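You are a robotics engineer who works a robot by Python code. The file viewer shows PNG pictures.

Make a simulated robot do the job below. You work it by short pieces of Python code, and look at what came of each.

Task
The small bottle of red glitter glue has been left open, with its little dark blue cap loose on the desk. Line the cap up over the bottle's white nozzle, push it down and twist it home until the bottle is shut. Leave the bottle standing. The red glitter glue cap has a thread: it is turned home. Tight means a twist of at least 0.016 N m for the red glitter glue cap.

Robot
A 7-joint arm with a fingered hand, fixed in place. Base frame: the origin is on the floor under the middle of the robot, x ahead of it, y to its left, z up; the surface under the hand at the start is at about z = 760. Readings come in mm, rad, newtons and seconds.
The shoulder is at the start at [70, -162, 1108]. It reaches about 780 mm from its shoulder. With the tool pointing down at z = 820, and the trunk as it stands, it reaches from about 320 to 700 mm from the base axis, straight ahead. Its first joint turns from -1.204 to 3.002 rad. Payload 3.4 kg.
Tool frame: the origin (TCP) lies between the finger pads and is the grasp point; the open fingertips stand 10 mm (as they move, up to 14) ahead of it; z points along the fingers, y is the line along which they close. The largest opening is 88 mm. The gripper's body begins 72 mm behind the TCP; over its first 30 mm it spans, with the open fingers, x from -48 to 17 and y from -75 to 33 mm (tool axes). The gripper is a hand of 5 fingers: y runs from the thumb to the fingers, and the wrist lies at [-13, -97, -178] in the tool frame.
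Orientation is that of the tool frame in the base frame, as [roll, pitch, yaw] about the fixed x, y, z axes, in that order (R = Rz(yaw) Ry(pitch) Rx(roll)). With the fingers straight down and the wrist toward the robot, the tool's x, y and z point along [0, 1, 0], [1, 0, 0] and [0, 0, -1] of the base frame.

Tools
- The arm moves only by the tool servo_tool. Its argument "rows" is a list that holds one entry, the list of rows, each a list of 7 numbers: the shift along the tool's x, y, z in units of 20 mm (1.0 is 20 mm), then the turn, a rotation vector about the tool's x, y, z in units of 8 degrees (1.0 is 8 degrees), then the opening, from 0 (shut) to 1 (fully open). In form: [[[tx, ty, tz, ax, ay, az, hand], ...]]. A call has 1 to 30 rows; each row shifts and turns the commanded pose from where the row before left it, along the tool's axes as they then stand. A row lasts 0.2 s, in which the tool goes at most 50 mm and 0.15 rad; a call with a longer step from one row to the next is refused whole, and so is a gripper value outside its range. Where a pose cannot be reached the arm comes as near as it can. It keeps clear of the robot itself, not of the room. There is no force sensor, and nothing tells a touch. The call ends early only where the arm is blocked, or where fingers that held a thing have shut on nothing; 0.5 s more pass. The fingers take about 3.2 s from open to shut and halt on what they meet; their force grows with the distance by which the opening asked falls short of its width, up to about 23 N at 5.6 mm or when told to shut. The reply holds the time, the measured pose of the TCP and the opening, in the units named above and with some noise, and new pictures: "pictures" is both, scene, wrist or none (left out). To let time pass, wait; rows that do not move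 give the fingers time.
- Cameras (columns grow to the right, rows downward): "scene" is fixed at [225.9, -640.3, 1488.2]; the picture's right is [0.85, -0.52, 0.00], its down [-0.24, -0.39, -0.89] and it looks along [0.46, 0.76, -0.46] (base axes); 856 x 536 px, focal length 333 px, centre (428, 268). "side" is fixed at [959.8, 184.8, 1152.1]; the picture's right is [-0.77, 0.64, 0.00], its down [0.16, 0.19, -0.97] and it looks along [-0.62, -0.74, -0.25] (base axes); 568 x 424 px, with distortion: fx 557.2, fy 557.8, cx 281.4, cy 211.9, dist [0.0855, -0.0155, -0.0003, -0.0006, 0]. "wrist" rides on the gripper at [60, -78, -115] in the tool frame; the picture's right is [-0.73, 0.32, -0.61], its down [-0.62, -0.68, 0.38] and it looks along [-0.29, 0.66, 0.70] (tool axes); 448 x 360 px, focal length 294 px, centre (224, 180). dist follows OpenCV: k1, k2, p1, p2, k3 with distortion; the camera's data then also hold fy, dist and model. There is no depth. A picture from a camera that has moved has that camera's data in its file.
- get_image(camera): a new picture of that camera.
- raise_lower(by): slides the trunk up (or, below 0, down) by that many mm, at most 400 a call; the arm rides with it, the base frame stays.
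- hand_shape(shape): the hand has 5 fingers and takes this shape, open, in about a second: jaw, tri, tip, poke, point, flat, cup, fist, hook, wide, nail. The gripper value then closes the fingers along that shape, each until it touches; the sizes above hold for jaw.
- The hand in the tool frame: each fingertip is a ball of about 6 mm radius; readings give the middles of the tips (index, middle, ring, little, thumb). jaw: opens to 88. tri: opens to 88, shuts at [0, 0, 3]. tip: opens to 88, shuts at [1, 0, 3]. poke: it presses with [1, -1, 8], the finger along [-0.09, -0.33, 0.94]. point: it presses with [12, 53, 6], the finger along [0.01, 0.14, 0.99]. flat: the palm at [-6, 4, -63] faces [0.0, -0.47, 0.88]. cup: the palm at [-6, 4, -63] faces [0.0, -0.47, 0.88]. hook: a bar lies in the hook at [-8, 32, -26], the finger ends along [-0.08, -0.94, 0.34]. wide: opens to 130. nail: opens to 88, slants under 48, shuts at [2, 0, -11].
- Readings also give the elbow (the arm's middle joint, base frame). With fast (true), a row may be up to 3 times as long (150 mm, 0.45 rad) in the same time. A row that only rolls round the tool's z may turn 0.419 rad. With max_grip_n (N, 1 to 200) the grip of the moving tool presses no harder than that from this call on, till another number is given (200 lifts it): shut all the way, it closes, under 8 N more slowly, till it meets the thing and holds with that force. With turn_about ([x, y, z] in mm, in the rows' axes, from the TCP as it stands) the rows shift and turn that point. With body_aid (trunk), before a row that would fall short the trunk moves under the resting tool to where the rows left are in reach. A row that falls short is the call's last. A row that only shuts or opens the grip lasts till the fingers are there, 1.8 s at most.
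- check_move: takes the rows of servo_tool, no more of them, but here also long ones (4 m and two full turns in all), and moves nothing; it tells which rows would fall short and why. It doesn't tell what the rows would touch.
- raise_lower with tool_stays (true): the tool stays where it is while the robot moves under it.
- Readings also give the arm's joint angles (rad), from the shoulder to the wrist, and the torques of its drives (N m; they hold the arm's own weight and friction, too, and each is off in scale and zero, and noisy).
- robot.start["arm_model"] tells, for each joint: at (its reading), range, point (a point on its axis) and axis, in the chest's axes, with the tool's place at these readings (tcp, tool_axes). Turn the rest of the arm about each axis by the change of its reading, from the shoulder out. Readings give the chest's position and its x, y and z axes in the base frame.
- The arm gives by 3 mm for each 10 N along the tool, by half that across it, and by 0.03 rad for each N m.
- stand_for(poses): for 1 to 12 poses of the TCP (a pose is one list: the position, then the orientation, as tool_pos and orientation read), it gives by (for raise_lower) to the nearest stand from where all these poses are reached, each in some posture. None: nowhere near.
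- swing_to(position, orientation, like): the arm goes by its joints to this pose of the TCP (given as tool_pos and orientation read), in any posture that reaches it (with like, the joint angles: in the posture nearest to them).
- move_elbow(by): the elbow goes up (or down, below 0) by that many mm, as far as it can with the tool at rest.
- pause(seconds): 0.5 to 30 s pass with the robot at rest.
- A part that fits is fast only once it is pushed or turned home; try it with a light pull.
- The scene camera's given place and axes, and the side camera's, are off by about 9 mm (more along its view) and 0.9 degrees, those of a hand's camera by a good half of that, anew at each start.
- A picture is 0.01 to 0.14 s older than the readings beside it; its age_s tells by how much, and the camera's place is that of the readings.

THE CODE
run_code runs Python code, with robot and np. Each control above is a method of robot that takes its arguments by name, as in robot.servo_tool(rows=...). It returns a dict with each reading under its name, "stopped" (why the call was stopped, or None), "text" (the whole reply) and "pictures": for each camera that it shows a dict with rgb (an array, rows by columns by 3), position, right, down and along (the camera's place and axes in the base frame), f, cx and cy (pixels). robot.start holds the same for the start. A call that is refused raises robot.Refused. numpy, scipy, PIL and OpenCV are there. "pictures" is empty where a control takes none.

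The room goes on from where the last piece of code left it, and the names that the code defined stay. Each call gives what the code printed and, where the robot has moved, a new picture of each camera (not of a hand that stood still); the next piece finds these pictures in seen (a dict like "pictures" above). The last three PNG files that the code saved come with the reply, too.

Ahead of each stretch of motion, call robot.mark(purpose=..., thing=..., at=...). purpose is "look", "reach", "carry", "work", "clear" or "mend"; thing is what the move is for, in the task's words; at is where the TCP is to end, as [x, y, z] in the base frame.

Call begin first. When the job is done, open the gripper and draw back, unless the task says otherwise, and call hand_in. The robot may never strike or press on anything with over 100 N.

Request:
begin()

```text
The code runs in /workdir/runs/start0.
time: 0.0
tool_pos: [535.4, -116.3, 1012.1]
orientation: [-3.14, -0.002, 1.569]
gripper_width: 87.9
shape: jaw
fingertips: [[4.7, 48.2, 2.4], [-8.8, 49.8, 2.4], [-22.6, 50.2, 0.0], [-35.8, 47.9, -15.7], [0.0, -49.8, 1.8]]
joint angles: [1.901, 0.754, -1.717, 1.906, -1.918, 1.314, -1.925]
joint torques: [11.82, -1.56, 6.72, -0.95, -0.39, -0.15, 0.12]
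elbow: [303.2, -354.8, 1181.0]
trunk travel left (down, up): [-594.0, 346.0]
chest position: [1.9, -1.9, 1108.4]
chest axes: [[1.0, 0.0002, -0.0009], [-0.0002, 1.0, 0.0016], [0.0009, -0.0016, 1.0]]
at 0 s; pictures: scene, wrist, side
```

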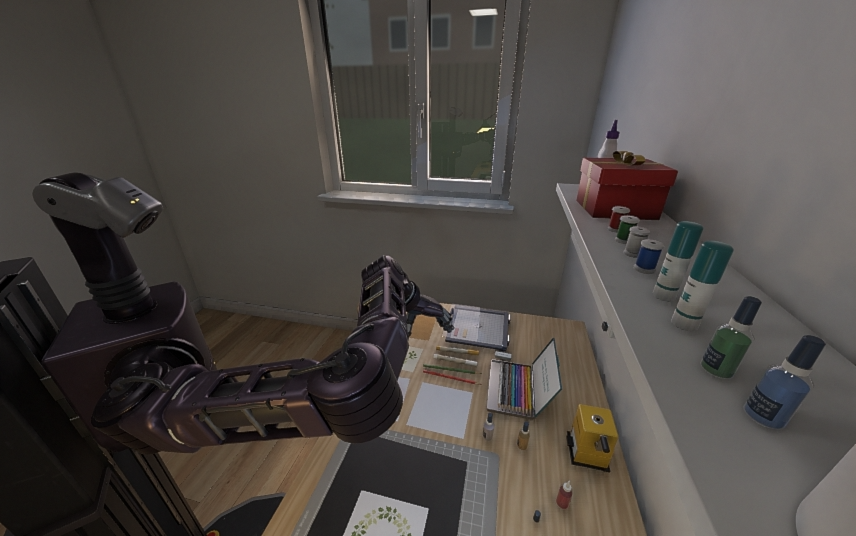

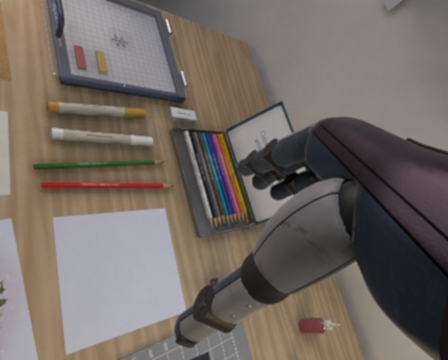

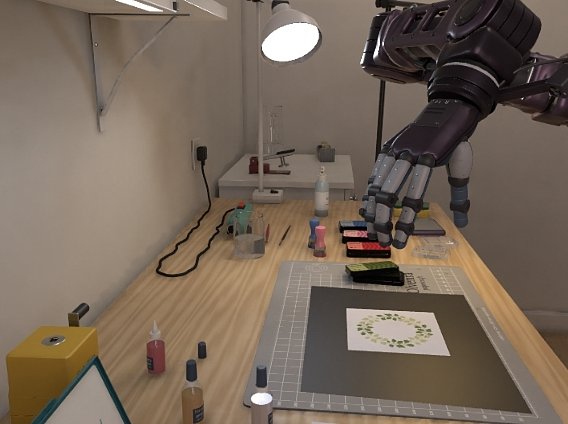

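```python
from PIL import Image
import cv2
S=robot.start
print(S.keys())
for k,p in S['pictures'].items():
    print(k,{a:(b if a!='rgb' else b.shape) for a,b in p.items()})
print(S['arm_model'])
def crop(p,box,s,name):
    im=Image.fromarray(p['rgb']).crop(box)
    im=im.resize((im.width*s,im.height*s),Image.BICUBIC); im.save(name)
crop(S['pictures']['scene'],(510,460,600,536),10,'a.png')
crop(S['pictures']['side'],(120,300,240,424),8,'b.png')
crop(S['pictures']['wrist'],(260,290,380,360),8,'c.png')
```

```text
dict_keys(['stopped', 'text', 'time', 'tool_pos', 'orientation', 'gripper_width', 'shape', 'fingertips', 'joint angles', 'joint torques', 'elbow', 'trunk travel left (down, up)', 'chest position', 'chest axes', 'pictures', 'arm_model'])
scene {'position': array([ 225.9, -640.3, 1488.2]), 'right': array([ 0.8529, -0.522 ,  0.    ]), 'down': array([-0.2376, -0.3882, -0.8904]), 'along': array([ 0.4648,  0.7595, -0.4551]), 'f': 333.0, 'cx': 428.0, 'cy': 268.0, 'age_s': 0.02, 'rgb': (536, 856, 3)}
wrist {'position': array([ 459.2,  -56.5, 1127.5]), 'right': array([ 0.3219, -0.7262,  0.6075]), 'down': array([-0.6824, -0.6228, -0.3828]), 'along': array([ 0.6563, -0.2913, -0.6959]), 'f': 294.3, 'cx': 224.0, 'cy': 180.0, 'age_s': 0.044, 'rgb': (360, 448, 3)}
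side {'position': array([ 959.8,  184.8, 1152.1]), 'right': array([-0.769 ,  0.6392,  0.    ]), 'down': array([ 0.1616,  0.1944, -0.9675]), 'along': array([-0.6184, -0.7441, -0.2528]), 'f': 557.2, 'cx': 281.4, 'cy': 211.9, 'fy': 557.8, 'dist': array([ 0.0855, -0.0155, -0.0003, -0.0006,  0.    ]), 'model': 'radial', 'age_s': 0.017, 'rgb': (424, 568, 3)}
{'at': [1.90066, 0.75328, -1.71688, 1.90642, -1.91847, 1.31458, -1.92492], 'range': [[-1.15192, 2.96706], [-0.40143, 2.56563], [-2.56563, 2.56563], [0.03491, 2.51327], [-2.86234, 2.86234], [-1.41372, 1.41372], [-3.00197, 3.00197]], 'point': [[69.0, -93.3, 0.2], [69.0, -159.9, 0.3], [133.0, -223.2, 22.4], [301.8, -350.5, 76.2], [362.0, -286.4, 83.2], [436.9, -125.4, 82.8], [470.1, -125.6, 38.9]], 'axis': [[0.0, -1.0, 0.0016], [0.3248, -0.0015, -0.9458], [0.6899, -0.6837, 0.238], [-0.2271, 0.1078, 0.9679], [0.4217, 0.9067, -0.002], [-0.7479, 0.3466, -0.5661], [0.6028, -0.0025, -0.7979]], 'slides': [False, False, False, False, False, False, False], 'tcp': [534.0, -113.3, -94.9], 'tool_axes': [[0.0015, 1.0, -0.0021], [1.0, -0.0015, 0.0012], [0.0012, -0.0021, -1.0]]}
at 0 s; pictures: a.png, b.png, c.png
```

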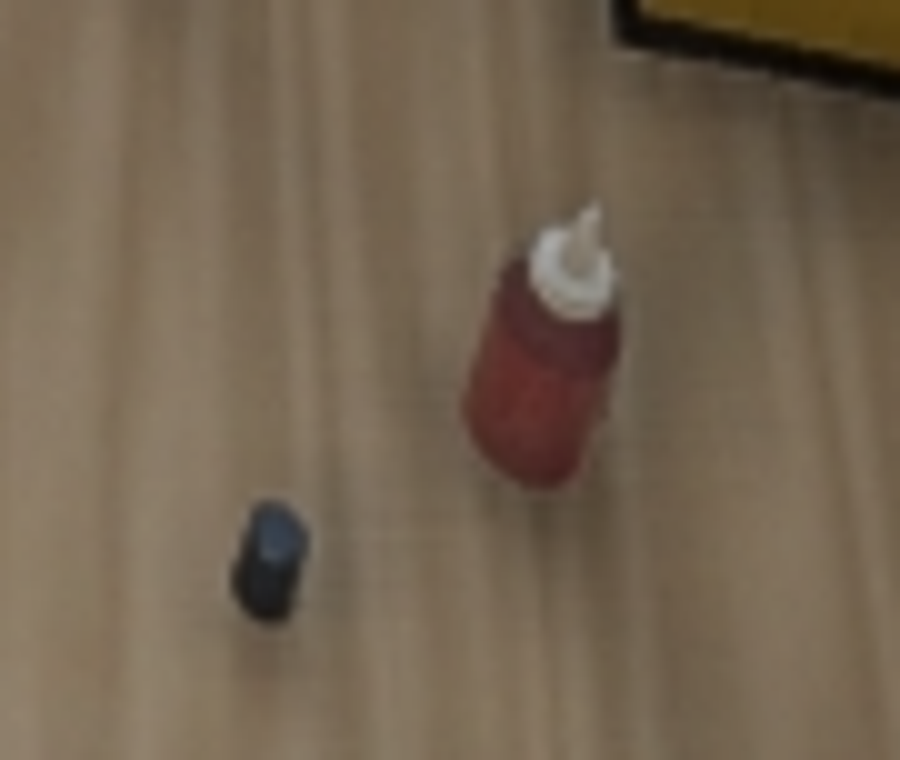

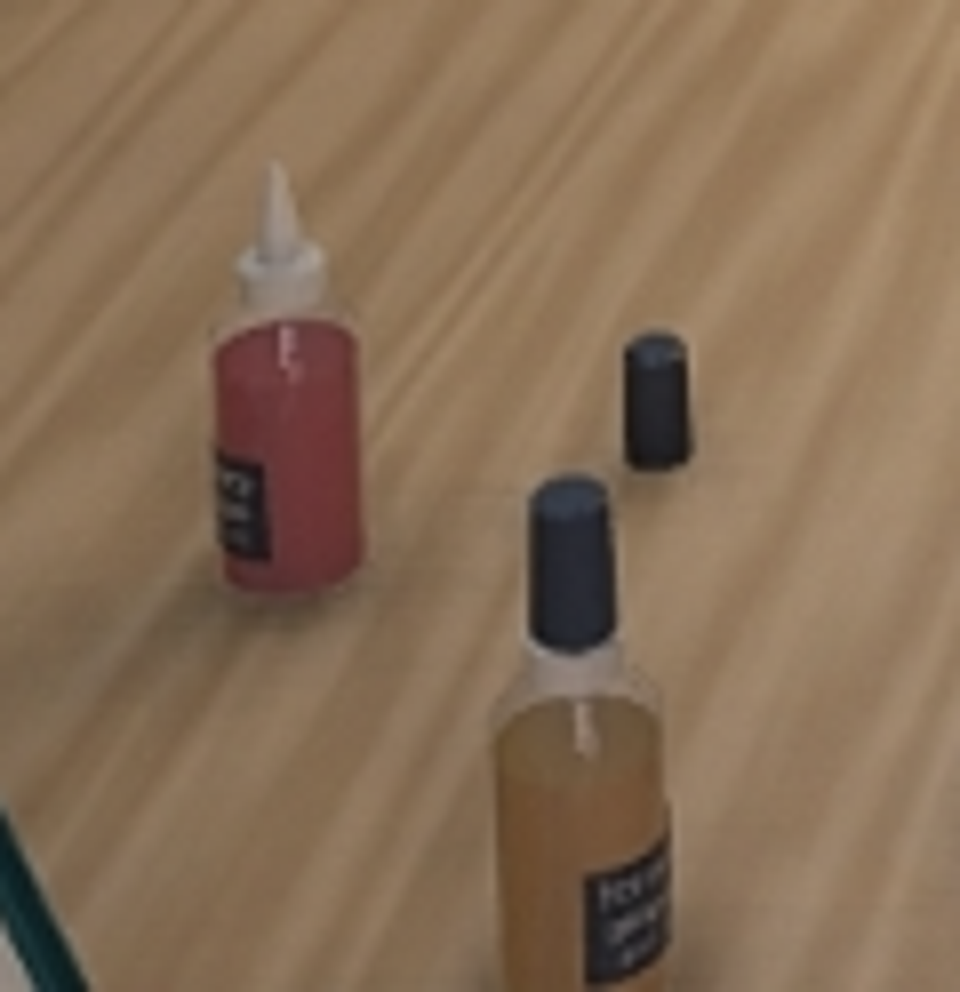

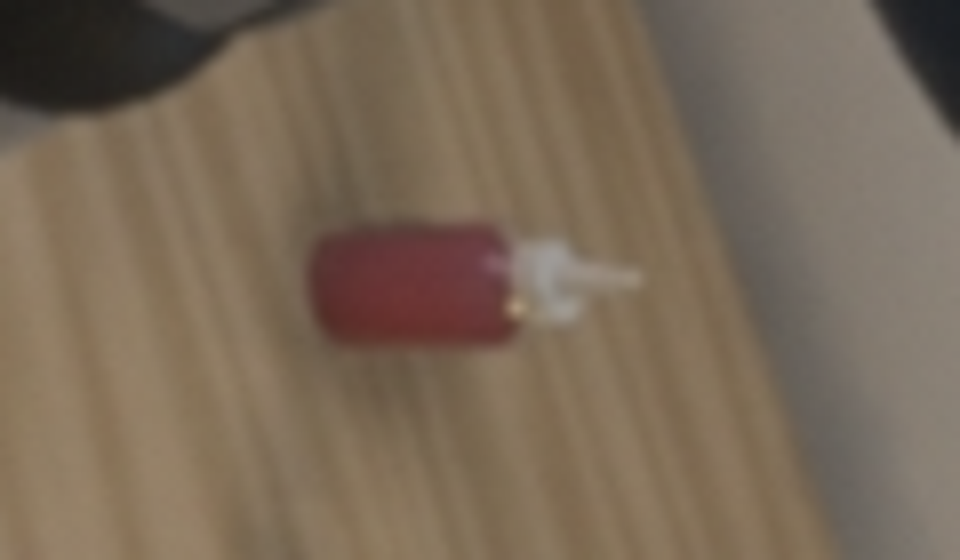

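```python
from scipy.spatial.transform import Rotation as Rot
def ray(p,u,v):
    x=(u-p['cx'])/p['f']; y=(v-p['cy'])/p.get('fy',p['f'])
    if 'dist' in p:
        K=np.array([[p['f'],0,p['cx']],[0,p['fy'],p['cy']],[0,0,1]])
        x,y=cv2.undistortPoints(np.array([[[u,v]]],float),K,np.array(p['dist']))[0,0]
    d=p['right']*x+p['down']*y+p['along']
    return np.array(p['position'],float),d/np.linalg.norm(d)
def proj(p,X):
    q=np.array(X,float)-p['position']
    x=q@p['right']/(q@p['along']); y=q@p['down']/(q@p['along'])
    if 'dist' in p:
        k1,k2,p1,p2,k3=p['dist']; r2=x*x+y*y
        g=1+k1*r2+k2*r2*r2+k3*r2**3
        x,y=x*g+2*p1*x*y+p2*(r2+2*x*x), y*g+p1*(r2+2*y*y)+2*p2*x*y
    return np.array([p['cx']+p['f']*x,p['cy']+p.get('fy',p['f'])*y]).T
def tri(rays):
    A=np.zeros((3,3));b=np.zeros(3)
    for o,d in rays:
        M=np.eye(3)-np.outer(d,d);A+=M;b+=M@o
    X=np.linalg.solve(A,b)
    return X,[round(float(np.linalg.norm(np.cross(X-o,d))),1) for o,d in rays]
def onz(r,z):
    o,d=r; return o+d*(z-o[2])/d[2]
P=S['pictures']; sc,sd,wr=P['scene'],P['side'],P['wrist']
np.set_printoptions(precision=2,suppress=True)
tip=[ray(sc,510+59.5,460+20.5),ray(sd,120+275/8,300+160/8),ray(wr,260+643/8,290+278/8)]
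print('tip',tri(tip),tri(tip[:2]),tri(tip[1:]),tri(tip[::2]))
bb=[ray(sc,510+52.8,460+43),ray(sd,120+293/8,300+565/8),ray(wr,260+345/8,290+290/8)]
print('base',tri(bb),[onz(r,760) for r in bb])
ct=[ray(sc,510+27.8,460+53.2),ray(sd,120+655/8,300+348/8)]
print('captop',tri(ct))
cb=[ray(sc,510+26.4,460+59.2),ray(sd,120+659/8,300+455/8)]
print('capbase',tri(cb),[onz(r,760) for r in cb])
```

```text
tip (array([ 657.56, -451.88,  832.26]), [2.9, 8.9, 6.9]) (array([ 656.66, -450.76,  827.77]), [5.3, 5.3]) (array([ 656.86, -445.68,  835.23]), [7.4, 7.4]) (array([ 659.12, -455.13,  836.14]), [2.3, 2.3])
base (array([ 658.14, -453.08,  758.34]), [2.5, 9.4, 7.9]) [array([ 657.65, -455.98,  760.  ]), array([ 659.23, -435.55,  760.  ]), array([ 664.47, -461.24,  760.  ])]
captop (array([ 589.55, -443.63,  772.91]), [4.6, 4.6])
capbase (array([ 589.57, -443.83,  752.11]), [4.8, 4.8]) [array([ 589.88, -448.53,  760.  ]), array([ 594.23, -426.92,  760.  ])]
at 0 s; pictures: none, as the robot has not moved
```

```python
def Rdown(psi):  # heading of tool y, deg
    a=np.radians(psi); y=np.array([np.cos(a),np.sin(a),0]); z=np.array([0,0,-1.]); x=np.cross(y,z)
    return np.c_[x,y,z]
def rpy(R): return Rot.from_matrix(R).as_euler('xyz')
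def Rof(o): return Rot.from_euler('xyz',o).as_matrix()
for psi in range(40,-111,-10):
    r=robot.stand_for(poses=[[658,-453,830]+list(rpy(Rdown(psi)))])
    print(psi,r['text'][:200].replace('\n',' | '))
AM=S['arm_model']
pts=np.array(AM['point']);axs=np.array(AM['axis']);axs/=np.linalg.norm(axs,axis=1)[:,None];q0=np.array(AM['at']);rng=np.array(AM['range'])
def fk(q,full=False):
    R=np.eye(3);t=np.zeros(3);J=[]
    for i in range(7):
        J.append((R@pts[i]+t,R@axs[i]))
        Ri=Rot.from_rotvec(axs[i]*(q[i]-q0[i])).as_matrix()
        t=R@(pts[i]-Ri@pts[i])+t;R=R@Ri
    out=(R@np.array(AM['tcp'])+t,R@np.array(AM['tool_axes']).T)
    return out+(J,) if full else out
for e in [0.035,0.2,0.3,0.4,0.5,0.6,0.8,1.0]:
    q=q0.copy();q[3]=e;J=fk(q,True)[2];print(e,np.linalg.norm(J[5][0]-J[1][0]))
crop(sd,(340,100,500,270),6,'a.png')
```

```text
40 by: None
30 by: None
20 by: None
10 by: None
0 by: None
-10 by: None
-20 by: None
-30 by: None
-40 by: None
-50 by: None
-60 by: None
-70 by: None
-80 by: None
-90 by: None
-100 by: None
-110 by: None
0.035 570.9569531185555
0.2 572.9111925856868
0.3 572.2117981662601
0.4 570.0921353603802
0.5 566.5576139529624
0.6 561.6172584654192
0.8 547.5731074586198
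1.0 528.1033639787508
at 0 s; pictures: scene, wrist, side, a.png
```

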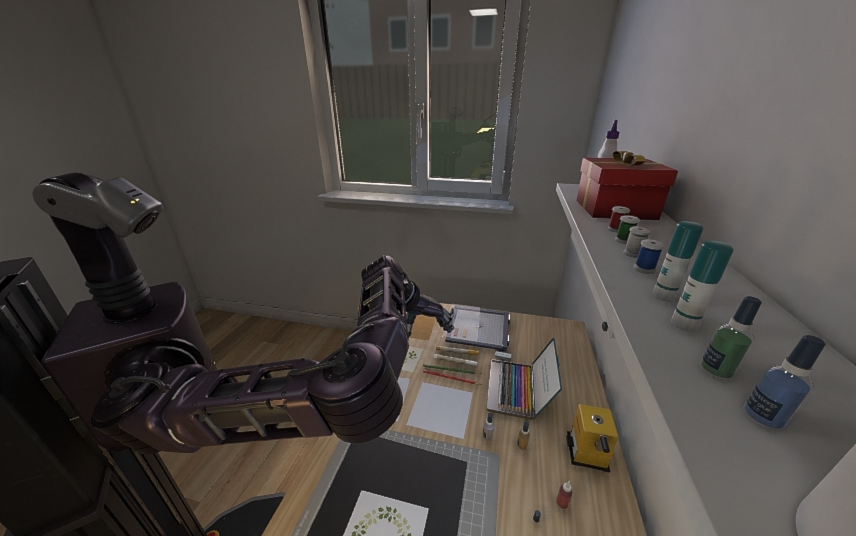

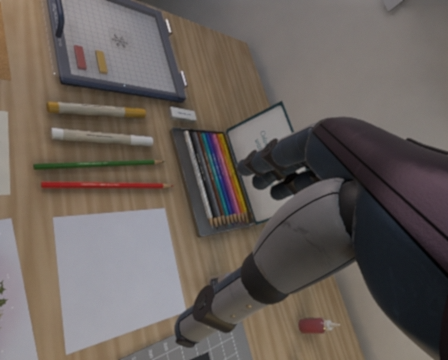

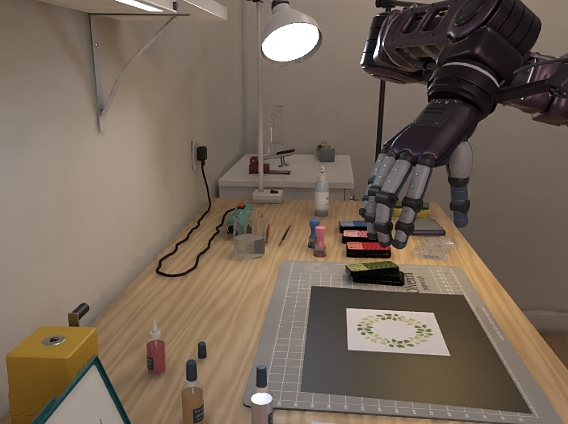

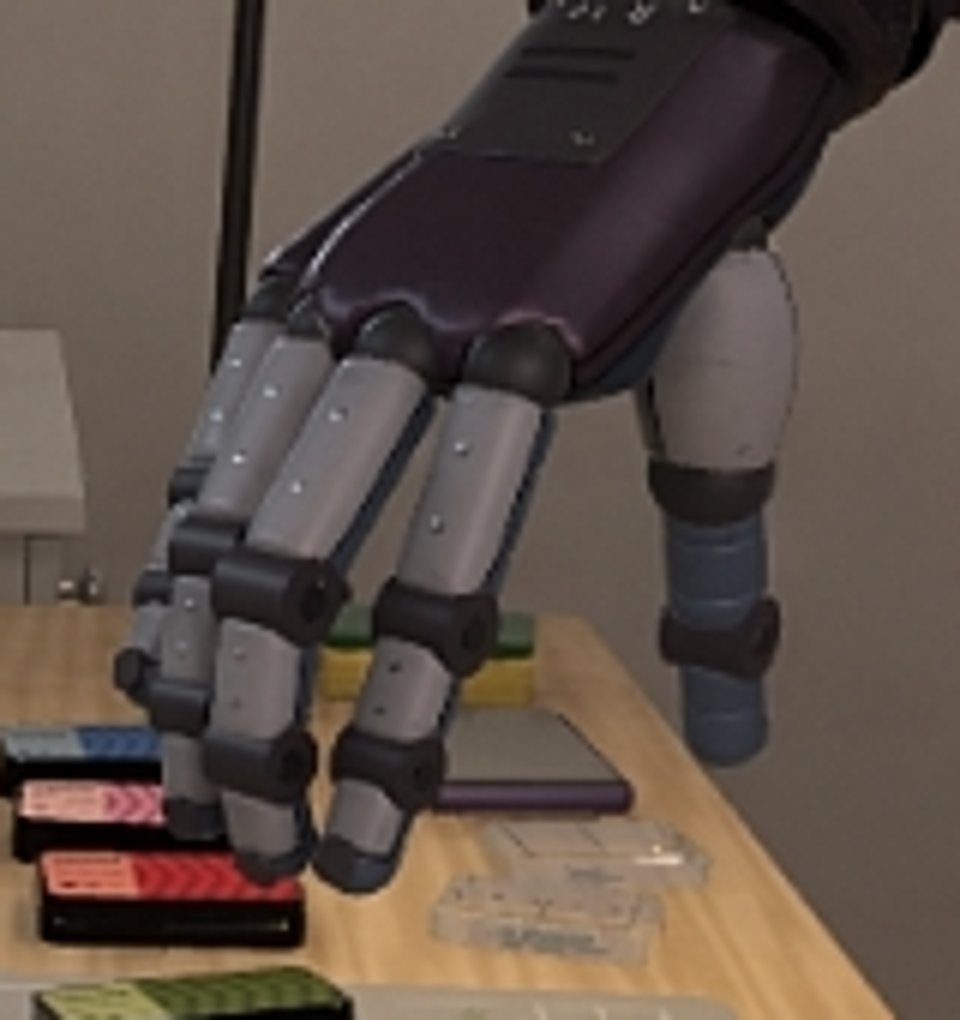

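```python
cur_p=np.array(S['tool_pos']);cur_R=Rof(S['orientation'])
def row(p0,R0,p1,R1,h):
    return list(R0.T@(np.array(p1)-p0)/20)+list(np.degrees(Rot.from_matrix(R0.T@R1).as_rotvec())/8)+[h]
for tgt,psi in [([658,-453,830],-34),([658,-453,880],-34),([658,-453,930],-34),([590,-445,775],-34),([590,-445,775],0)]:
    r=robot.check_move(rows=[[row(cur_p,cur_R,tgt,Rdown(psi),1)]])
    print(tgt,psi,r['text'])
import time
u=np.array([588,-291,0.]);u/=np.linalg.norm(u)
for back in [10,20,30,45,70,100,150]:
    t=time.time();out=[]
    for psi in range(86,-155,-20):
        r=robot.stand_for(poses=[list(np.array([658,-453,830])-u*back)+list(rpy(Rdown(psi)))])
        out.append((psi,r.get('by')))
    print(back,[o for o in out if o[1] is not None],round(time.time()-t,1))
```

```text
[658, -453, 830] -34 every row is in reach
fingertips at the last pose, as now bent (base frame): [[701.0, -476.0, 829.0], [694.0, -488.0, 828.0], [687.0, -500.0, 831.0], [678.0, -509.0, 847.0], [617.0, -425.0, 830.0]]
[658, -453, 880] -34 every row is in reach
fingertips at the last pose, as now bent (base frame): [[701.0, -476.0, 879.0], [694.0, -488.0, 878.0], [686.0, -499.0, 881.0], [678.0, -509.0, 897.0], [616.0, -424.0, 880.0]]
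[658, -453, 930] -34 every row is in reach
fingertips at the last pose, as now bent (base frame): [[701.0, -476.0, 929.0], [694.0, -488.0, 928.0], [686.0, -499.0, 931.0], [677.0, -509.0, 947.0], [616.0, -424.0, 930.0]]
[590, -445, 775] -34 every row is in reach
fingertips at the last pose, as now bent (base frame): [[634.0, -468.0, 774.0], [627.0, -480.0, 773.0], [619.0, -492.0, 776.0], [610.0, -501.0, 792.0], [549.0, -417.0, 775.0]]
[590, -445, 775] 0 would fall short: row 1 (row 1: joint 7 at its end (1 is at the shoulder); short by 34.0 mm and 0.0 rad; another posture of the arm reaches the last pose; with body_aid the robot looks for a place from which the rows are in reach)
fingertips at the last pose, as now bent (base frame): [[639.0, -440.0, 774.0], [640.0, -454.0, 773.0], [640.0, -468.0, 776.0], [638.0, -481.0, 792.0], [540.0, -445.0, 775.0]]
10 [] 0.9
20 [(-34, -100.0)] 0.8
30 [(-14, -100.0), (-34, -100.0), (-54, -100.0)] 0.7
45 [(6, -100.0), (-14, -100.0), (-34, -100.0), (-54, -100.0), (-74, -100.0)] 0.7
70 [(26, -100.0), (6, -100.0), (-14, -100.0), (-34, -100.0), (-54, -100.0), (-74, -100.0)] 0.7
100 [(26, -100.0), (6, -100.0), (-14, -100.0), (-34, -100.0), (-54, -100.0), (-74, -100.0), (-94, -100.0)] 0.8
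150 [(66, -100.0), (46, -100.0), (26, -100.0), (6, 0.0), (-14, 0.0), (-34, 0.0), (-54, 0.0), (-74, 0.0), (-94, -100.0), (-114, -100.0), (-134, -100.0)] 0.8
at 0 s; pictures: scene, wrist, side
```

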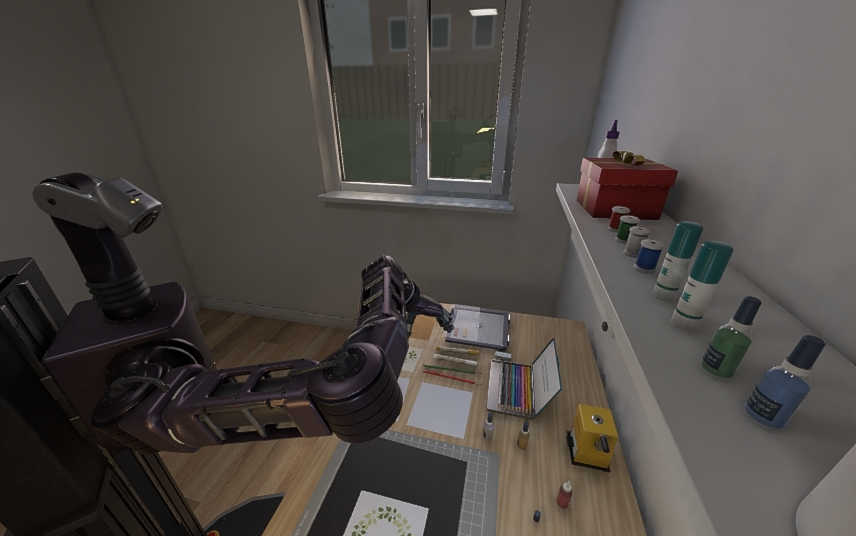

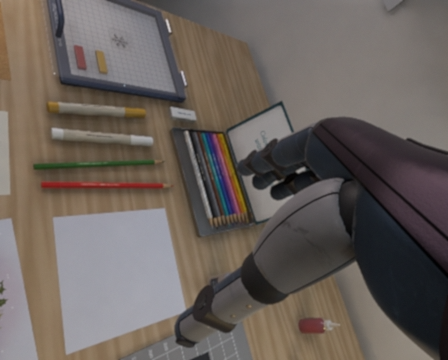

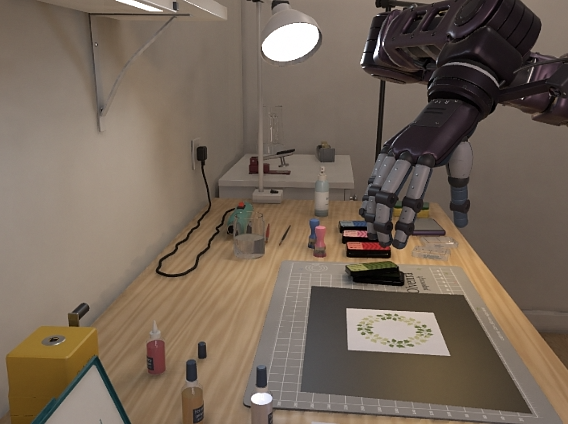

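```python
from scipy.optimize import least_squares
chest=np.array(S['chest position'])
def ik(p,R,qi,dz=0,w=0.02):
    pc=np.array(p)-chest-[0,0,dz]
    def f(q):
        t,Rq=fk(q)
        return np.r_[(t-pc),200*Rot.from_matrix(R.T@Rq).as_rotvec(),w*(q-qi)]
    s=least_squares(f,np.clip(qi,rng[:,0]+1e-3,rng[:,1]-1e-3),bounds=(rng[:,0],rng[:,1]))
    return s.x,np.linalg.norm(s.fun[:6])
qB=q0.copy();qB[4]+=np.pi;qB[5]*=-1;qB[6]+=np.pi
for name,qs in [('A',q0),('B',qB)]:
  for tgt in ([658,-453,830],[620,-434,830],[590,-445,775]):
    print(name,tgt)
    qm,e=ik(tgt,Rdown(-34),qs,-100)
    for psi in [26,6,-4,-14,-34,-54,-64,-74,-94]:
        q,e=ik(tgt,Rdown(psi),qm,-100)
        print('  ',psi,q,round(e,1),fk(q,True)[2][3][0]+chest-[0,0,100])
```

```text
A [658, -453, 830]
   26 [ 1.94  0.97 -2.34  1.22 -1.57  0.44 -3.  ] 95.3 [ 256.57 -405.01 1060.25]
   6 [ 1.71  0.96 -1.91  1.   -1.57  0.7  -3.  ] 49.0 [ 270.08 -398.91 1028.36]
   -4 [ 1.65  0.91 -1.78  0.86 -1.57  0.8  -3.  ] 26.4 [ 283.31 -387.75 1019.37]
   -14 [ 1.61  0.82 -1.69  0.67 -1.57  0.88 -3.  ] 5.9 [ 302.61 -368.11 1014.09]
   -34 [ 1.61  0.76 -1.7   0.66 -1.82  0.97 -2.53] 0.0 [ 313.92 -354.63 1015.31]
   -54 [ 1.62  0.64 -1.77  0.54 -1.92  1.11 -2.17] 0.0 [ 334.67 -325.03 1016.68]
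   -64 [ 1.6   0.46 -1.88  0.2  -1.8   1.13 -2.17] 0.1 [ 359.67 -275.35 1008.25]
   -74 [ 1.6   0.44 -1.91  0.2  -1.83  1.2  -1.98] 8.1 [ 361.99 -269.26 1007.29]
   -94 [ 1.61  0.41 -2.07  0.2  -1.74  1.33 -1.64] 28.3 [ 364.93 -260.92 1006.16]
A [620, -434, 830]
   26 [ 2.04  1.04 -2.39  1.36 -1.57  0.48 -3.  ] 79.2 [ 234.44 -418.77 1067.92]
   6 [ 1.75  1.05 -1.9   1.16 -1.57  0.76 -3.  ] 30.4 [ 245.7  -417.2  1031.04]
   -4 [ 1.66  1.01 -1.75  1.04 -1.57  0.86 -3.  ] 5.8 [ 257.91 -409.11 1020.9 ]
   -14 [ 1.64  1.   -1.71  1.05 -1.72  0.91 -2.77] 0.0 [ 261.12 -406.74 1019.01]
   -34 [ 1.69  0.96 -1.8   1.11 -1.94  1.03 -2.25] 0.0 [ 270.87 -398.37 1026.98]
   -54 [ 1.7   0.86 -1.84  1.05 -2.03  1.22 -1.89] 0.0 [ 291.67 -378.78 1030.23]
   -64 [ 1.69  0.8  -1.85  0.98 -2.03  1.31 -1.75] 0.0 [ 304.84 -364.48 1030.55]
   -74 [ 1.68  0.73 -1.86  0.86 -2.01  1.39 -1.64] 0.0 [ 319.44 -346.42 1029.35]
   -94 [ 1.69  0.44 -2.32  0.38 -1.53  1.41 -1.56] 0.0 [ 359.44 -274.82 1024.61]
A [590, -445, 775]
   26 [ 2.03  1.07 -2.57  1.41 -1.59  0.31 -3.  ] 72.2 [ 227.94 -424.53 1059.61]
   6 [ 1.69  1.13 -1.99  1.24 -1.57  0.62 -3.  ] 26.1 [ 227.3  -429.68 1016.52]
   -4 [ 1.56  1.1  -1.77  1.13 -1.57  0.73 -3.  ] 1.7 [ 234.7  -425.24 1001.32]
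   -14 [ 1.57  1.1  -1.79  1.19 -1.76  0.77 -2.68] 0.0 [ 235.42 -424.83 1003.21]
   -34 [ 1.62  1.06 -1.86  1.25 -2.02  0.92 -2.13] 0.0 [ 246.65 -417.53 1009.08]
   -54 [ 1.62  0.97 -1.87  1.21 -2.1   1.14 -1.76] 0.0 [ 268.07 -401.39 1010.3 ]
   -64 [ 1.62  0.91 -1.88  1.15 -2.1   1.24 -1.62] 0.0 [ 281.29 -389.88 1010.21]
   -74 [ 1.61  0.85 -1.89  1.06 -2.07  1.33 -1.5 ] 0.0 [ 295.5  -375.9  1009.24]
   -94 [ 1.65  0.67 -2.1   0.79 -1.83  1.41 -1.31] 0.0 [ 329.52 -333.13 1015.44]
B [658, -453, 830]
   26 [ 1.6   0.68 -1.95  0.2   2.49 -1.08 -1.09] 27.9 [ 327.8  -335.81 1006.1 ]
   6 [ 1.59  0.66 -1.82  0.2   2.2  -0.98 -0.69] 7.8 [ 332.7  -328.37 1007.25]
   -4 [ 1.54  0.66 -1.4   0.26  1.65 -0.99 -0.41] 0.0 [ 331.74 -329.85 1006.84]
   -14 [ 1.56  0.77 -1.54  0.55  1.54 -0.93  0.03] 0.0 [ 312.63 -356.34 1007.22]
   -34 [ 1.61  0.76 -1.7   0.66  1.32 -0.97  0.61] 0.0 [ 313.82 -354.75 1015.27]
   -54 [ 1.62  0.65 -1.77  0.54  1.22 -1.11  0.97] 0.0 [ 334.55 -325.23 1016.67]
   -64 [ 1.6   0.46 -1.89  0.2   1.36 -1.13  0.97] 0.0 [ 359.67 -275.37 1008.2 ]
   -74 [ 1.61  0.43 -2.08  0.2   1.47 -1.18  1.17] 8.1 [ 361.99 -269.26 1007.25]
   -94 [ 1.63  0.39 -2.32  0.2   1.64 -1.3   1.5 ] 28.3 [ 364.92 -260.94 1006.12]
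B [620, -434, 830]
   26 [ 1.5   0.79 -1.26  0.4   1.82 -1.21 -0.93] 0.0 [ 308.52 -361.2  1000.82]
   6 [ 1.54  0.97 -1.5   0.87  1.69 -0.96 -0.26] 0.0 [ 268.34 -401.14 1004.27]
   -4 [ 1.59  1.   -1.62  0.98  1.56 -0.91  0.06] 0.0 [ 262.06 -406.2  1012.  ]
   -14 [ 1.64  1.   -1.71  1.05  1.43 -0.91  0.37] 0.0 [ 261.05 -406.8  1018.96]
   -34 [ 1.69  0.96 -1.8   1.11  1.21 -1.03  0.89] 0.0 [ 270.79 -398.43 1026.94]
   -54 [ 1.7   0.86 -1.84  1.05  1.12 -1.21  1.25] 0.0 [ 291.6  -378.86 1030.2 ]
   -64 [ 1.69  0.8  -1.85  0.98  1.11 -1.31  1.39] 0.0 [ 304.76 -364.58 1030.53]
   -74 [ 1.68  0.73 -1.86  0.86  1.13 -1.39  1.5 ] 0.0 [ 319.35 -346.54 1029.34]
   -94 [ 1.69  0.44 -2.32  0.38  1.61 -1.41  1.59] 0.0 [ 359.26 -275.24 1024.84]
B [590, -445, 775]
   26 [ 1.33  0.96 -1.28  0.7   1.89 -1.07 -0.87] 0.0 [ 265.69 -400.1   969.26]
   6 [ 1.42  1.09 -1.55  1.02  1.71 -0.81 -0.24] 0.0 [ 238.44 -421.93  985.32]
   -4 [ 1.51  1.1  -1.69  1.12  1.55 -0.76  0.11] 0.0 [ 234.63 -425.05  995.4 ]
   -14 [ 1.57  1.1  -1.79  1.19  1.38 -0.77  0.46] 0.0 [ 235.35 -424.88 1003.16]
   -34 [ 1.62  1.06 -1.86  1.25  1.12 -0.92  1.01] 0.0 [ 246.58 -417.57 1009.05]
   -54 [ 1.62  0.97 -1.87  1.21  1.04 -1.14  1.38] 0.0 [ 268.   -401.46 1010.28]
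   -64 [ 1.62  0.91 -1.88  1.15  1.05 -1.24  1.52] 0.0 [ 281.21 -389.95 1010.2 ]
   -74 [ 1.61  0.85 -1.89  1.06  1.07 -1.33  1.64] 0.0 [ 295.42 -375.98 1009.23]
   -94 [ 1.65  0.67 -2.1   0.79  1.32 -1.41  1.84] 0.0 [ 329.42 -333.29 1015.4 ]
at 0 s; pictures: none, as the robot has not moved
```

```python
r=robot.get_image(camera='wrist');print(r.keys());print(r['text'])
def snap(cam,n=8):
    ps=[robot.get_image(camera=cam)['pictures'][cam] for _ in range(n)]
    p=dict(ps[0]); p['f32']=np.mean([q['rgb'].astype(np.float32) for q in ps],0); p['rgb']=np.clip(p['f32']+.5,0,255).astype(np.uint8)
    for k in ['position','right','down','along']:
        a=np.array([q[k] for q in ps]); p[k]=a.mean(0); p[k+'_sd']=a.std(0)
    p['noise']=np.std(ps[0]['rgb'].astype(float)-ps[1]['rgb'])
    return p
def snapall(n=8): return {c:snap(c,n) for c in ['wrist','side','scene']}
V={}
V[0]=snapall()
for c,p in V[0].items(): print(c,p['position'],p['position_sd'],p['along_sd']*1000,p['noise'])
def crop(p,box,s,name,gain=1.0,marks=(),gam=1.0):
    a=p.get('f32',p['rgb']).astype(np.float32)[box[1]:box[3],box[0]:box[2]]
    a=cv2.resize(a,None,fx=s,fy=s,interpolation=cv2.INTER_CUBIC)
    a=np.clip(255*np.clip(a*gain/255,0,1)**gam,0,255).astype(np.uint8).copy()
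    for m in marks:
        m=np.atleast_2d(m)
        for u in m: cv2.circle(a,(int(round((u[0]-box[0])*s-.5)),int(round((u[1]-box[1])*s-.5))),1 if len(m)>6 else 3,(0,255,0),-1)
    Image.fromarray(a).save(name)
crop(V[0]['scene'],(380,290,660,536),4,'a.png',1.3)
crop(V[0]['side'],(0,180,568,424),3,'b.png',1.2)
crop(V[0]['wrist'],(0,0,448,360),3,'c.png',1.3)
```

```text
dict_keys(['stopped', 'text', 'taken', 'pictures'])
taken
wrist [ 459.2  -56.5 1127.5] [0. 0. 0.] [0. 0. 0.] 1.8761826054905593
side [ 959.8  184.8 1152.1] [0. 0. 0.] [0. 0. 0.] 1.118545457277799
scene [ 225.9 -640.3 1488.2] [0. 0. 0.] [0. 0. 0.] 1.0820026643113352
at 0 s; pictures: a.png, b.png, c.png
```

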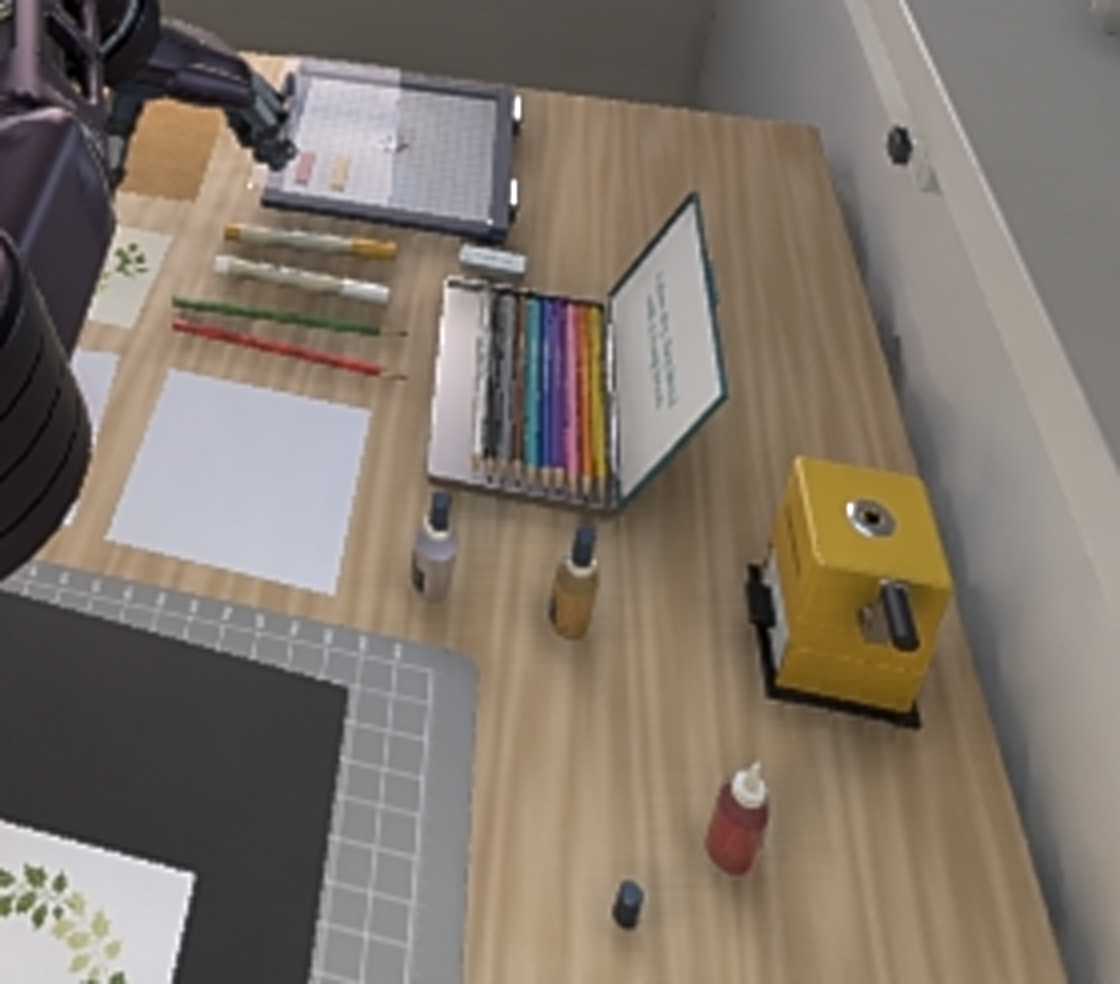

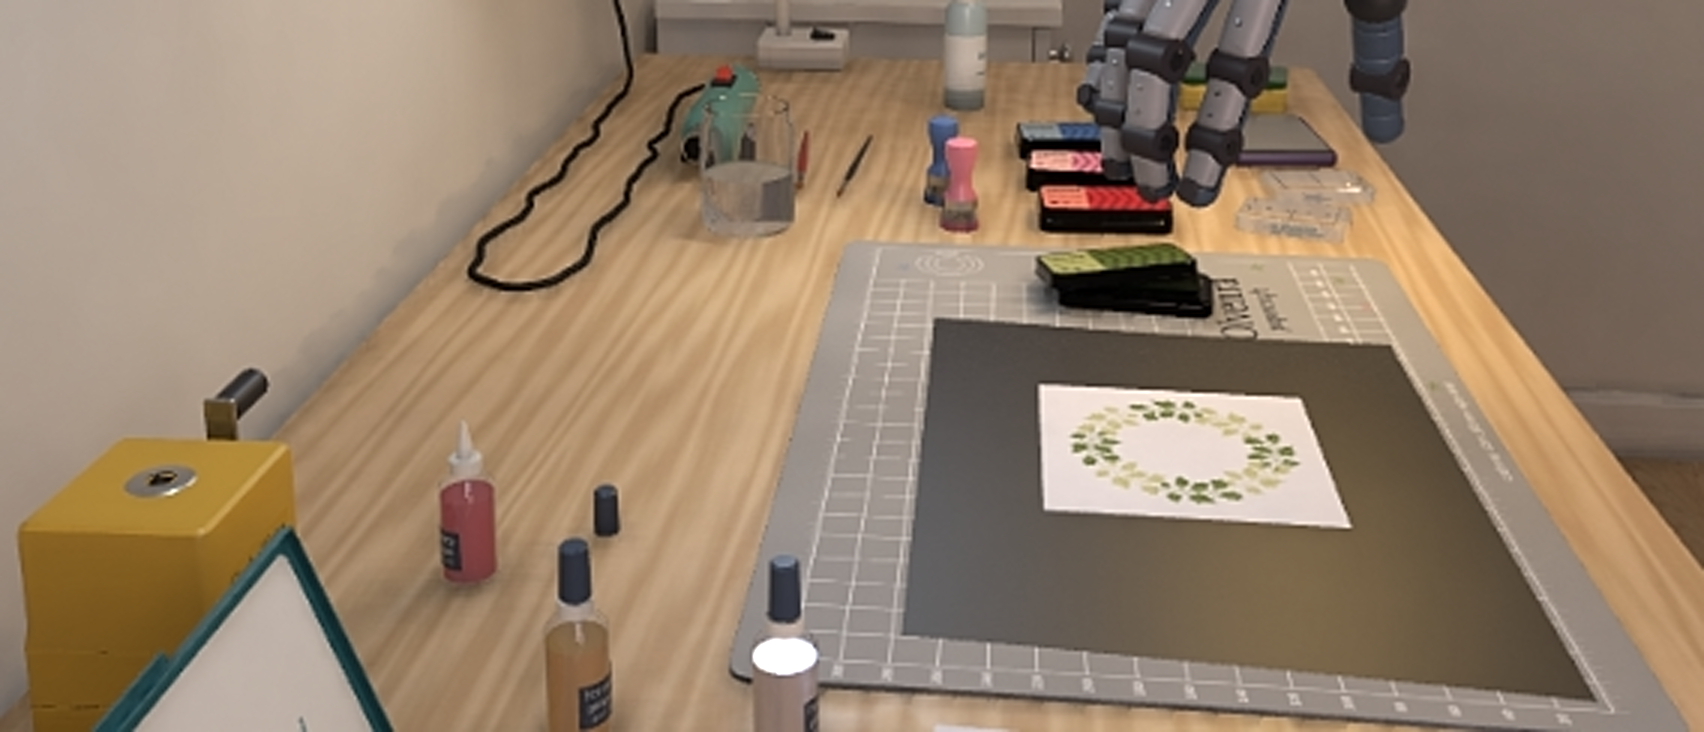

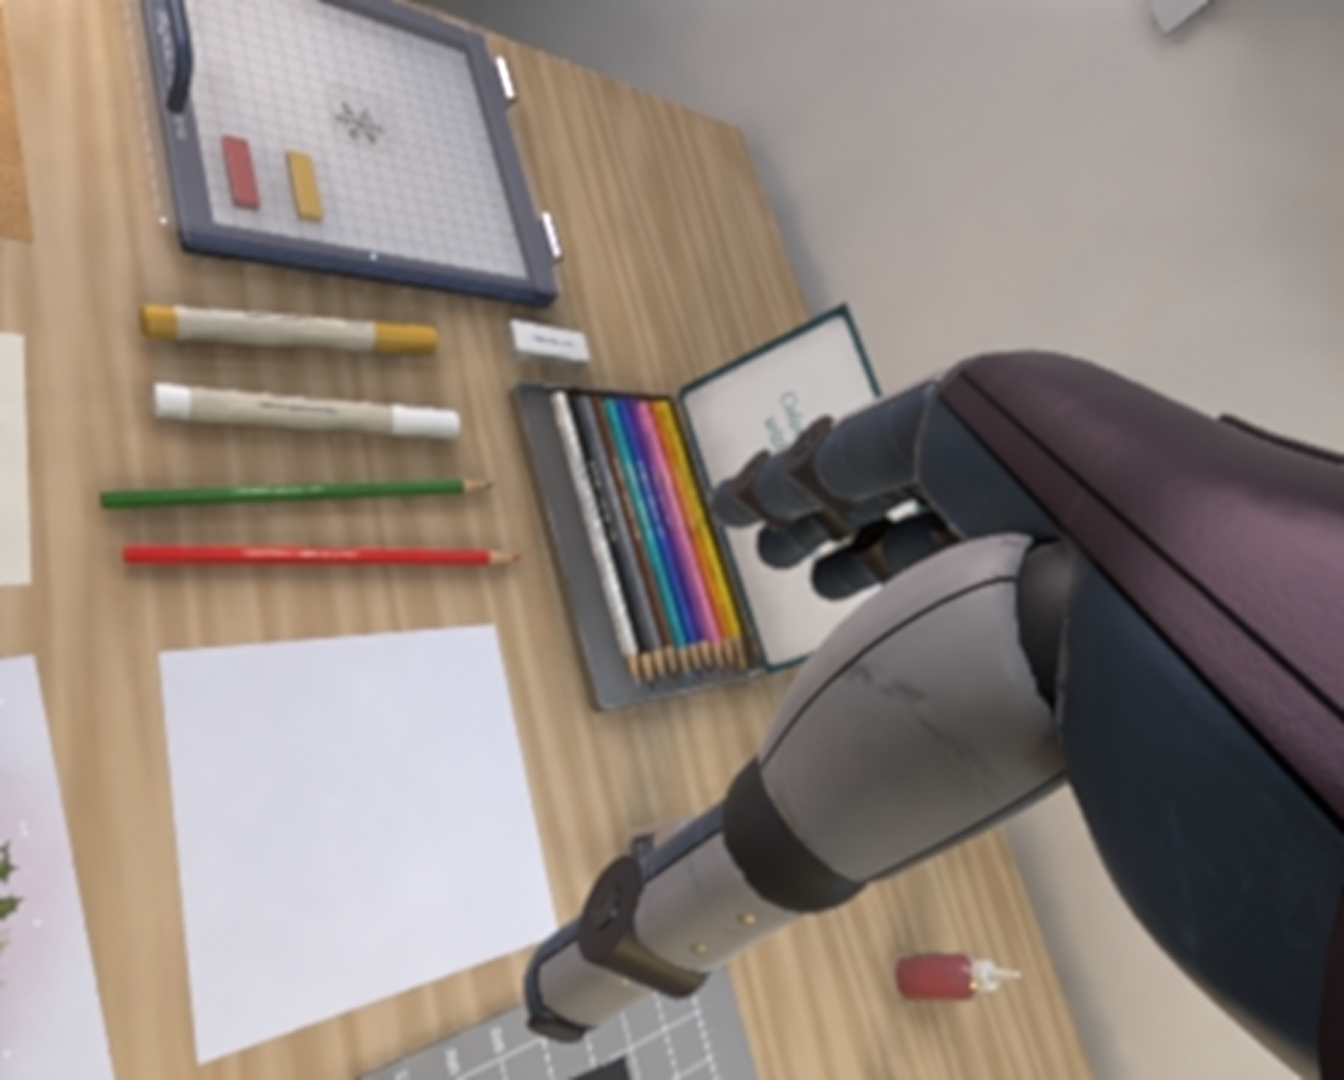

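```python
a=onz(ray(sc,585,322),760);b=onz(ray(sc,646,536),760);d=(a-b)/np.linalg.norm(a-b);nw=np.array([d[1],-d[0],0]);print(a,b,nw,nw@a)
# shelf front edge: scene (557,184)-(715,536) ; side (178,0)-(226,20)
def plane(p,u1,u2):
    o,d1=ray(p,*u1);_,d2=ray(p,*u2);n=np.cross(d1,d2);n/=np.linalg.norm(n);return n,n@o
n1,c1=plane(sc,(557,188),(697,536));n2,c2=plane(sd,(180,0),(226,20))
X=np.linalg.solve(np.array([n1,n2,d]),[c1,c2,d@[658,-453,0]]);print('shelf edge',X,nw@X)
print('bottle',nw@[658,-453,0])
print('sharp top',tri([ray(sc,380+871/4,290+517/4),ray(sd,161/3,180+479/3)]),'crank',tri([ray(sc,380+905/4,290+640/4),ray(sd,255/3,180+381/3)]))
print('gold cap',tri([ray(sc,380+585/4,290+533/4),ray(sd,573/3,180+546/3)]))
tg=[582,-440,950]
qT,e=ik(tg,Rdown(-34),np.array([1.7,1.05,-1.8,1.25,1.2,-1.0,1.0]),0);print(qT,e)
for s in np.linspace(0,1,11):
    t,R,J=fk(q0+(qT-q0)*s,True);t=t+chest
    dl=np.array(tg)-cur_p;dl/=np.linalg.norm(dl)
    print(round(s,1),t,round(nw@t),'dev',round(np.linalg.norm(np.cross(t-cur_p,dl))),'cam',t+R@[60,-78,-115],'elb',J[3][0]+chest)
```

```text
[1232.14  -93.15  760.  ] [ 742.94 -574.83  760.  ] [ 0.7  -0.71  0.  ] 930.8534657876179
shelf edge [ 638.25 -432.95 1235.35] 756.3045143788071
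bottle 784.4485161894331
sharp top (array([ 794.71, -408.64,  863.99]), [5.1, 5.1]) crank (array([ 740.69, -462.  ,  868.04]), [5.6, 5.6])
gold cap (array([ 678.93, -317.98,  831.57]), [4.3, 4.3])
[ 1.77  1.1  -1.81  1.33  1.17 -1.11  0.94] 3.999433404990769e-07
0.0 [ 535.9 -115.2 1013.5] 458 dev 1 cam [ 457.85  -54.84 1128.28] elb [ 303.7 -352.4 1184.6]
0.1 [ 521.38  -65.71 1015.57] 413 dev 9 cam [ 481.34  -59.04 1161.38] elb [ 298.29 -360.83 1179.19]
0.2 [ 526.4   -30.24 1051.5 ] 391 dev 23 cam [ 517.9   -89.58 1190.49] elb [ 292.49 -369.02 1173.84]
0.3 [ 556.77  -25.48 1104.67] 409 dev 82 cam [ 556.39 -143.38 1199.58] elb [ 286.33 -376.95 1168.57]
0.4 [ 605.62  -60.03 1152.68] 468 dev 151 cam [ 582.76 -206.71 1182.22] elb [ 279.8  -384.63 1163.41]
0.5 [ 656.97 -130.14 1176.24] 554 dev 205 cam [ 588.98 -261.73 1145.05] elb [ 272.92 -392.03 1158.35]
0.6 [ 693.25 -220.79 1166.08] 644 dev 225 cam [ 577.8  -296.17 1103.64] elb [ 265.7  -399.16 1153.42]
0.7 [ 702.61 -311.55 1124.93] 715 dev 205 cam [ 560.34 -309.93 1073.29] elb [ 258.14 -405.99 1148.63]
0.8 [ 682.5  -384.03 1064.79] 752 dev 150 cam [ 548.3  -314.16 1060.74] elb [ 250.27 -412.53 1143.99]
0.9 [ 638.82 -427.36 1001.62] 753 dev 77 cam [ 546.55 -323.47 1061.64] elb [ 242.09 -418.76 1139.51]
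1.0 [ 582. -440.  950.] 722 dev 0 cam [ 550.89 -346.64 1065.  ] elb [ 233.61 -424.68 1135.21]
at 0 s; pictures: none, as the robot has not moved
```

```python
LOG=[]
def rd(r,show=True):
    global last
    last=r;LOG.append(r)
    if show:
        R=Rof(r['orientation'])
        print('t',r['time'],'pos',r['tool_pos'],'psi %.2f'%np.degrees(np.arctan2(R[1,1],R[0,1])),'zaxis',np.round(R[:,2]*1000,1),'w',r['gripper_width'],'stop',r['stopped'])
        print('  tips',r['fingertips']);print('  q',r['joint angles'],'tau',r['joint torques'],'chest',r['chest position'])
    return r
robot.mark(purpose='reach',thing='dark blue cap',at=[590,-446,775])
rd(robot.hand_shape(shape='tri'))
V[1]=snapall(4);V[1]['r']=last
try:
    rd(robot.swing_to(position=tg,orientation=list(rpy(Rdown(-34))),like=list(qT)))
except robot.Refused as ex: print('refused',ex)
```

```text
t 0.9 pos [535.6, -116.4, 1012.9] psi -0.10 zaxis [   -3.6     2.  -1000. ] w 86.5 stop None
  tips [[6.8, 48.3, 1.8], [-7.2, 49.4, 2.2], [-21.7, -5.4, -41.9], [-30.8, -8.4, -47.0], [0.0, -49.8, 1.8]]
  q [1.901, 0.756, -1.716, 1.906, -1.916, 1.314, -1.927] tau [11.97, -1.08, 6.11, -0.48, -0.39, -0.05, 0.08] chest [1.9, -1.9, 1108.4]
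t 5.2 pos [582.2, -440.6, 949.9] psi -34.02 zaxis [    1.5     5.  -1000. ] w 86.5 stop None
  tips [[6.8, 48.3, 1.8], [-7.2, 49.4, 2.2], [-21.2, -6.1, -45.9], [-31.2, -6.7, -51.5], [0.0, -49.8, 1.8]]
  q [1.803, 1.096, -1.85, 1.335, 1.178, -1.107, 0.951] tau [11.31, -1.37, 7.01, 0.38, -0.33, 0.33, 0.14] chest [0.7, -3.2, 1106.7]
at 5 s; pictures: scene, wrist, side
```

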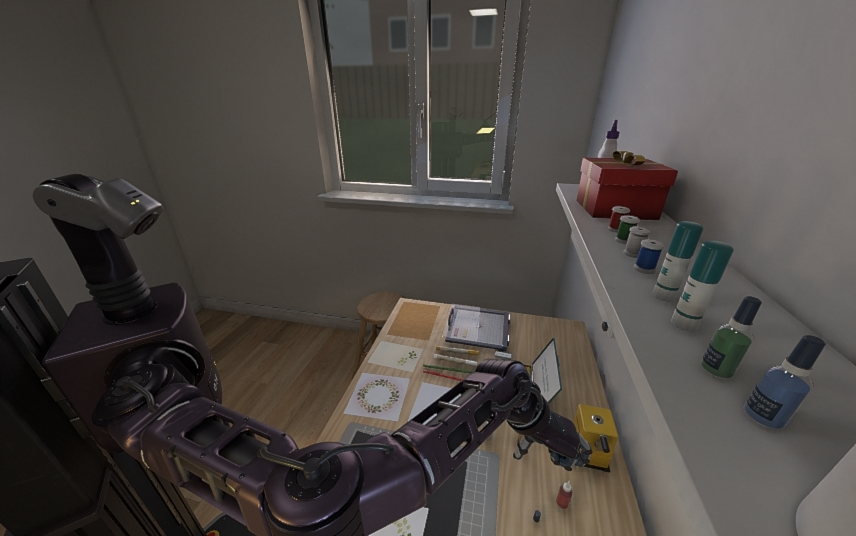

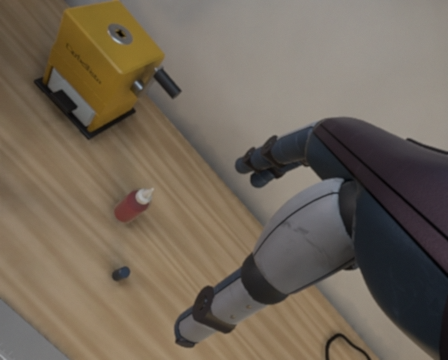

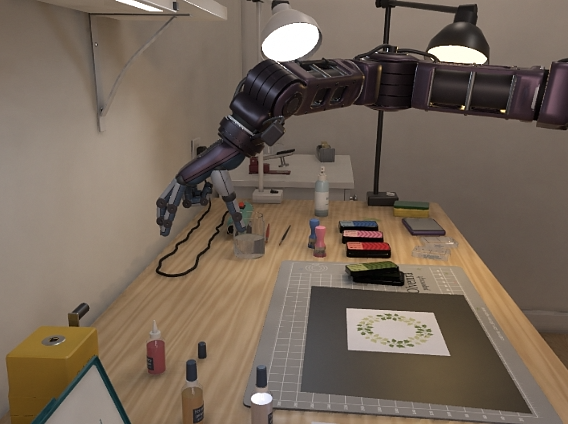

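```python
V[2]=snapall(6);V[2]['r']=last
rd(robot.raise_lower(by=-100))
V[3]=snapall(6);V[3]['r']=last
for k in (1,2,3):
    p=V[k]['wrist'];r=V[k]['r'];R=Rof(r['orientation'])
    print(R.T@(p['position']-r['tool_pos']),1000*R.T@p['right'],1000*R.T@p['along'])
crop(V[2]['wrist'],(0,0,300,360),4,'a.png',1.3)
crop(V[3]['wrist'],(0,0,300,360),4,'b.png',1.3)
```

```text
t 7.0 pos [581.8, -440.5, 851.5] psi -34.08 zaxis [    0.9     4.2 -1000. ] w 86.5 stop None
  tips [[6.8, 48.3, 1.8], [-7.2, 49.4, 2.2], [-21.2, -6.1, -45.9], [-31.2, -6.7, -51.5], [0.0, -49.8, 1.8]]
  q [1.796, 1.096, -1.848, 1.333, 1.175, -1.1, 0.953] tau [10.27, -1.91, 6.33, 0.2, -0.37, 0.5, 0.18] chest [-0.0, -1.9, 1010.8]
[  60.19  -77.72 -114.9 ] [-726.41  321.13 -607.51] [-290.22  657.92  694.86]
[  61.53  -79.33 -116.07] [-724.59  323.84 -608.35] [-290.13  657.44  695.41]
[  61.73  -77.37 -113.83] [-724.8   322.35 -608.92] [-291.91  656.83  695.29]
at 7 s; pictures: scene, wrist, side, a.png, b.png
```

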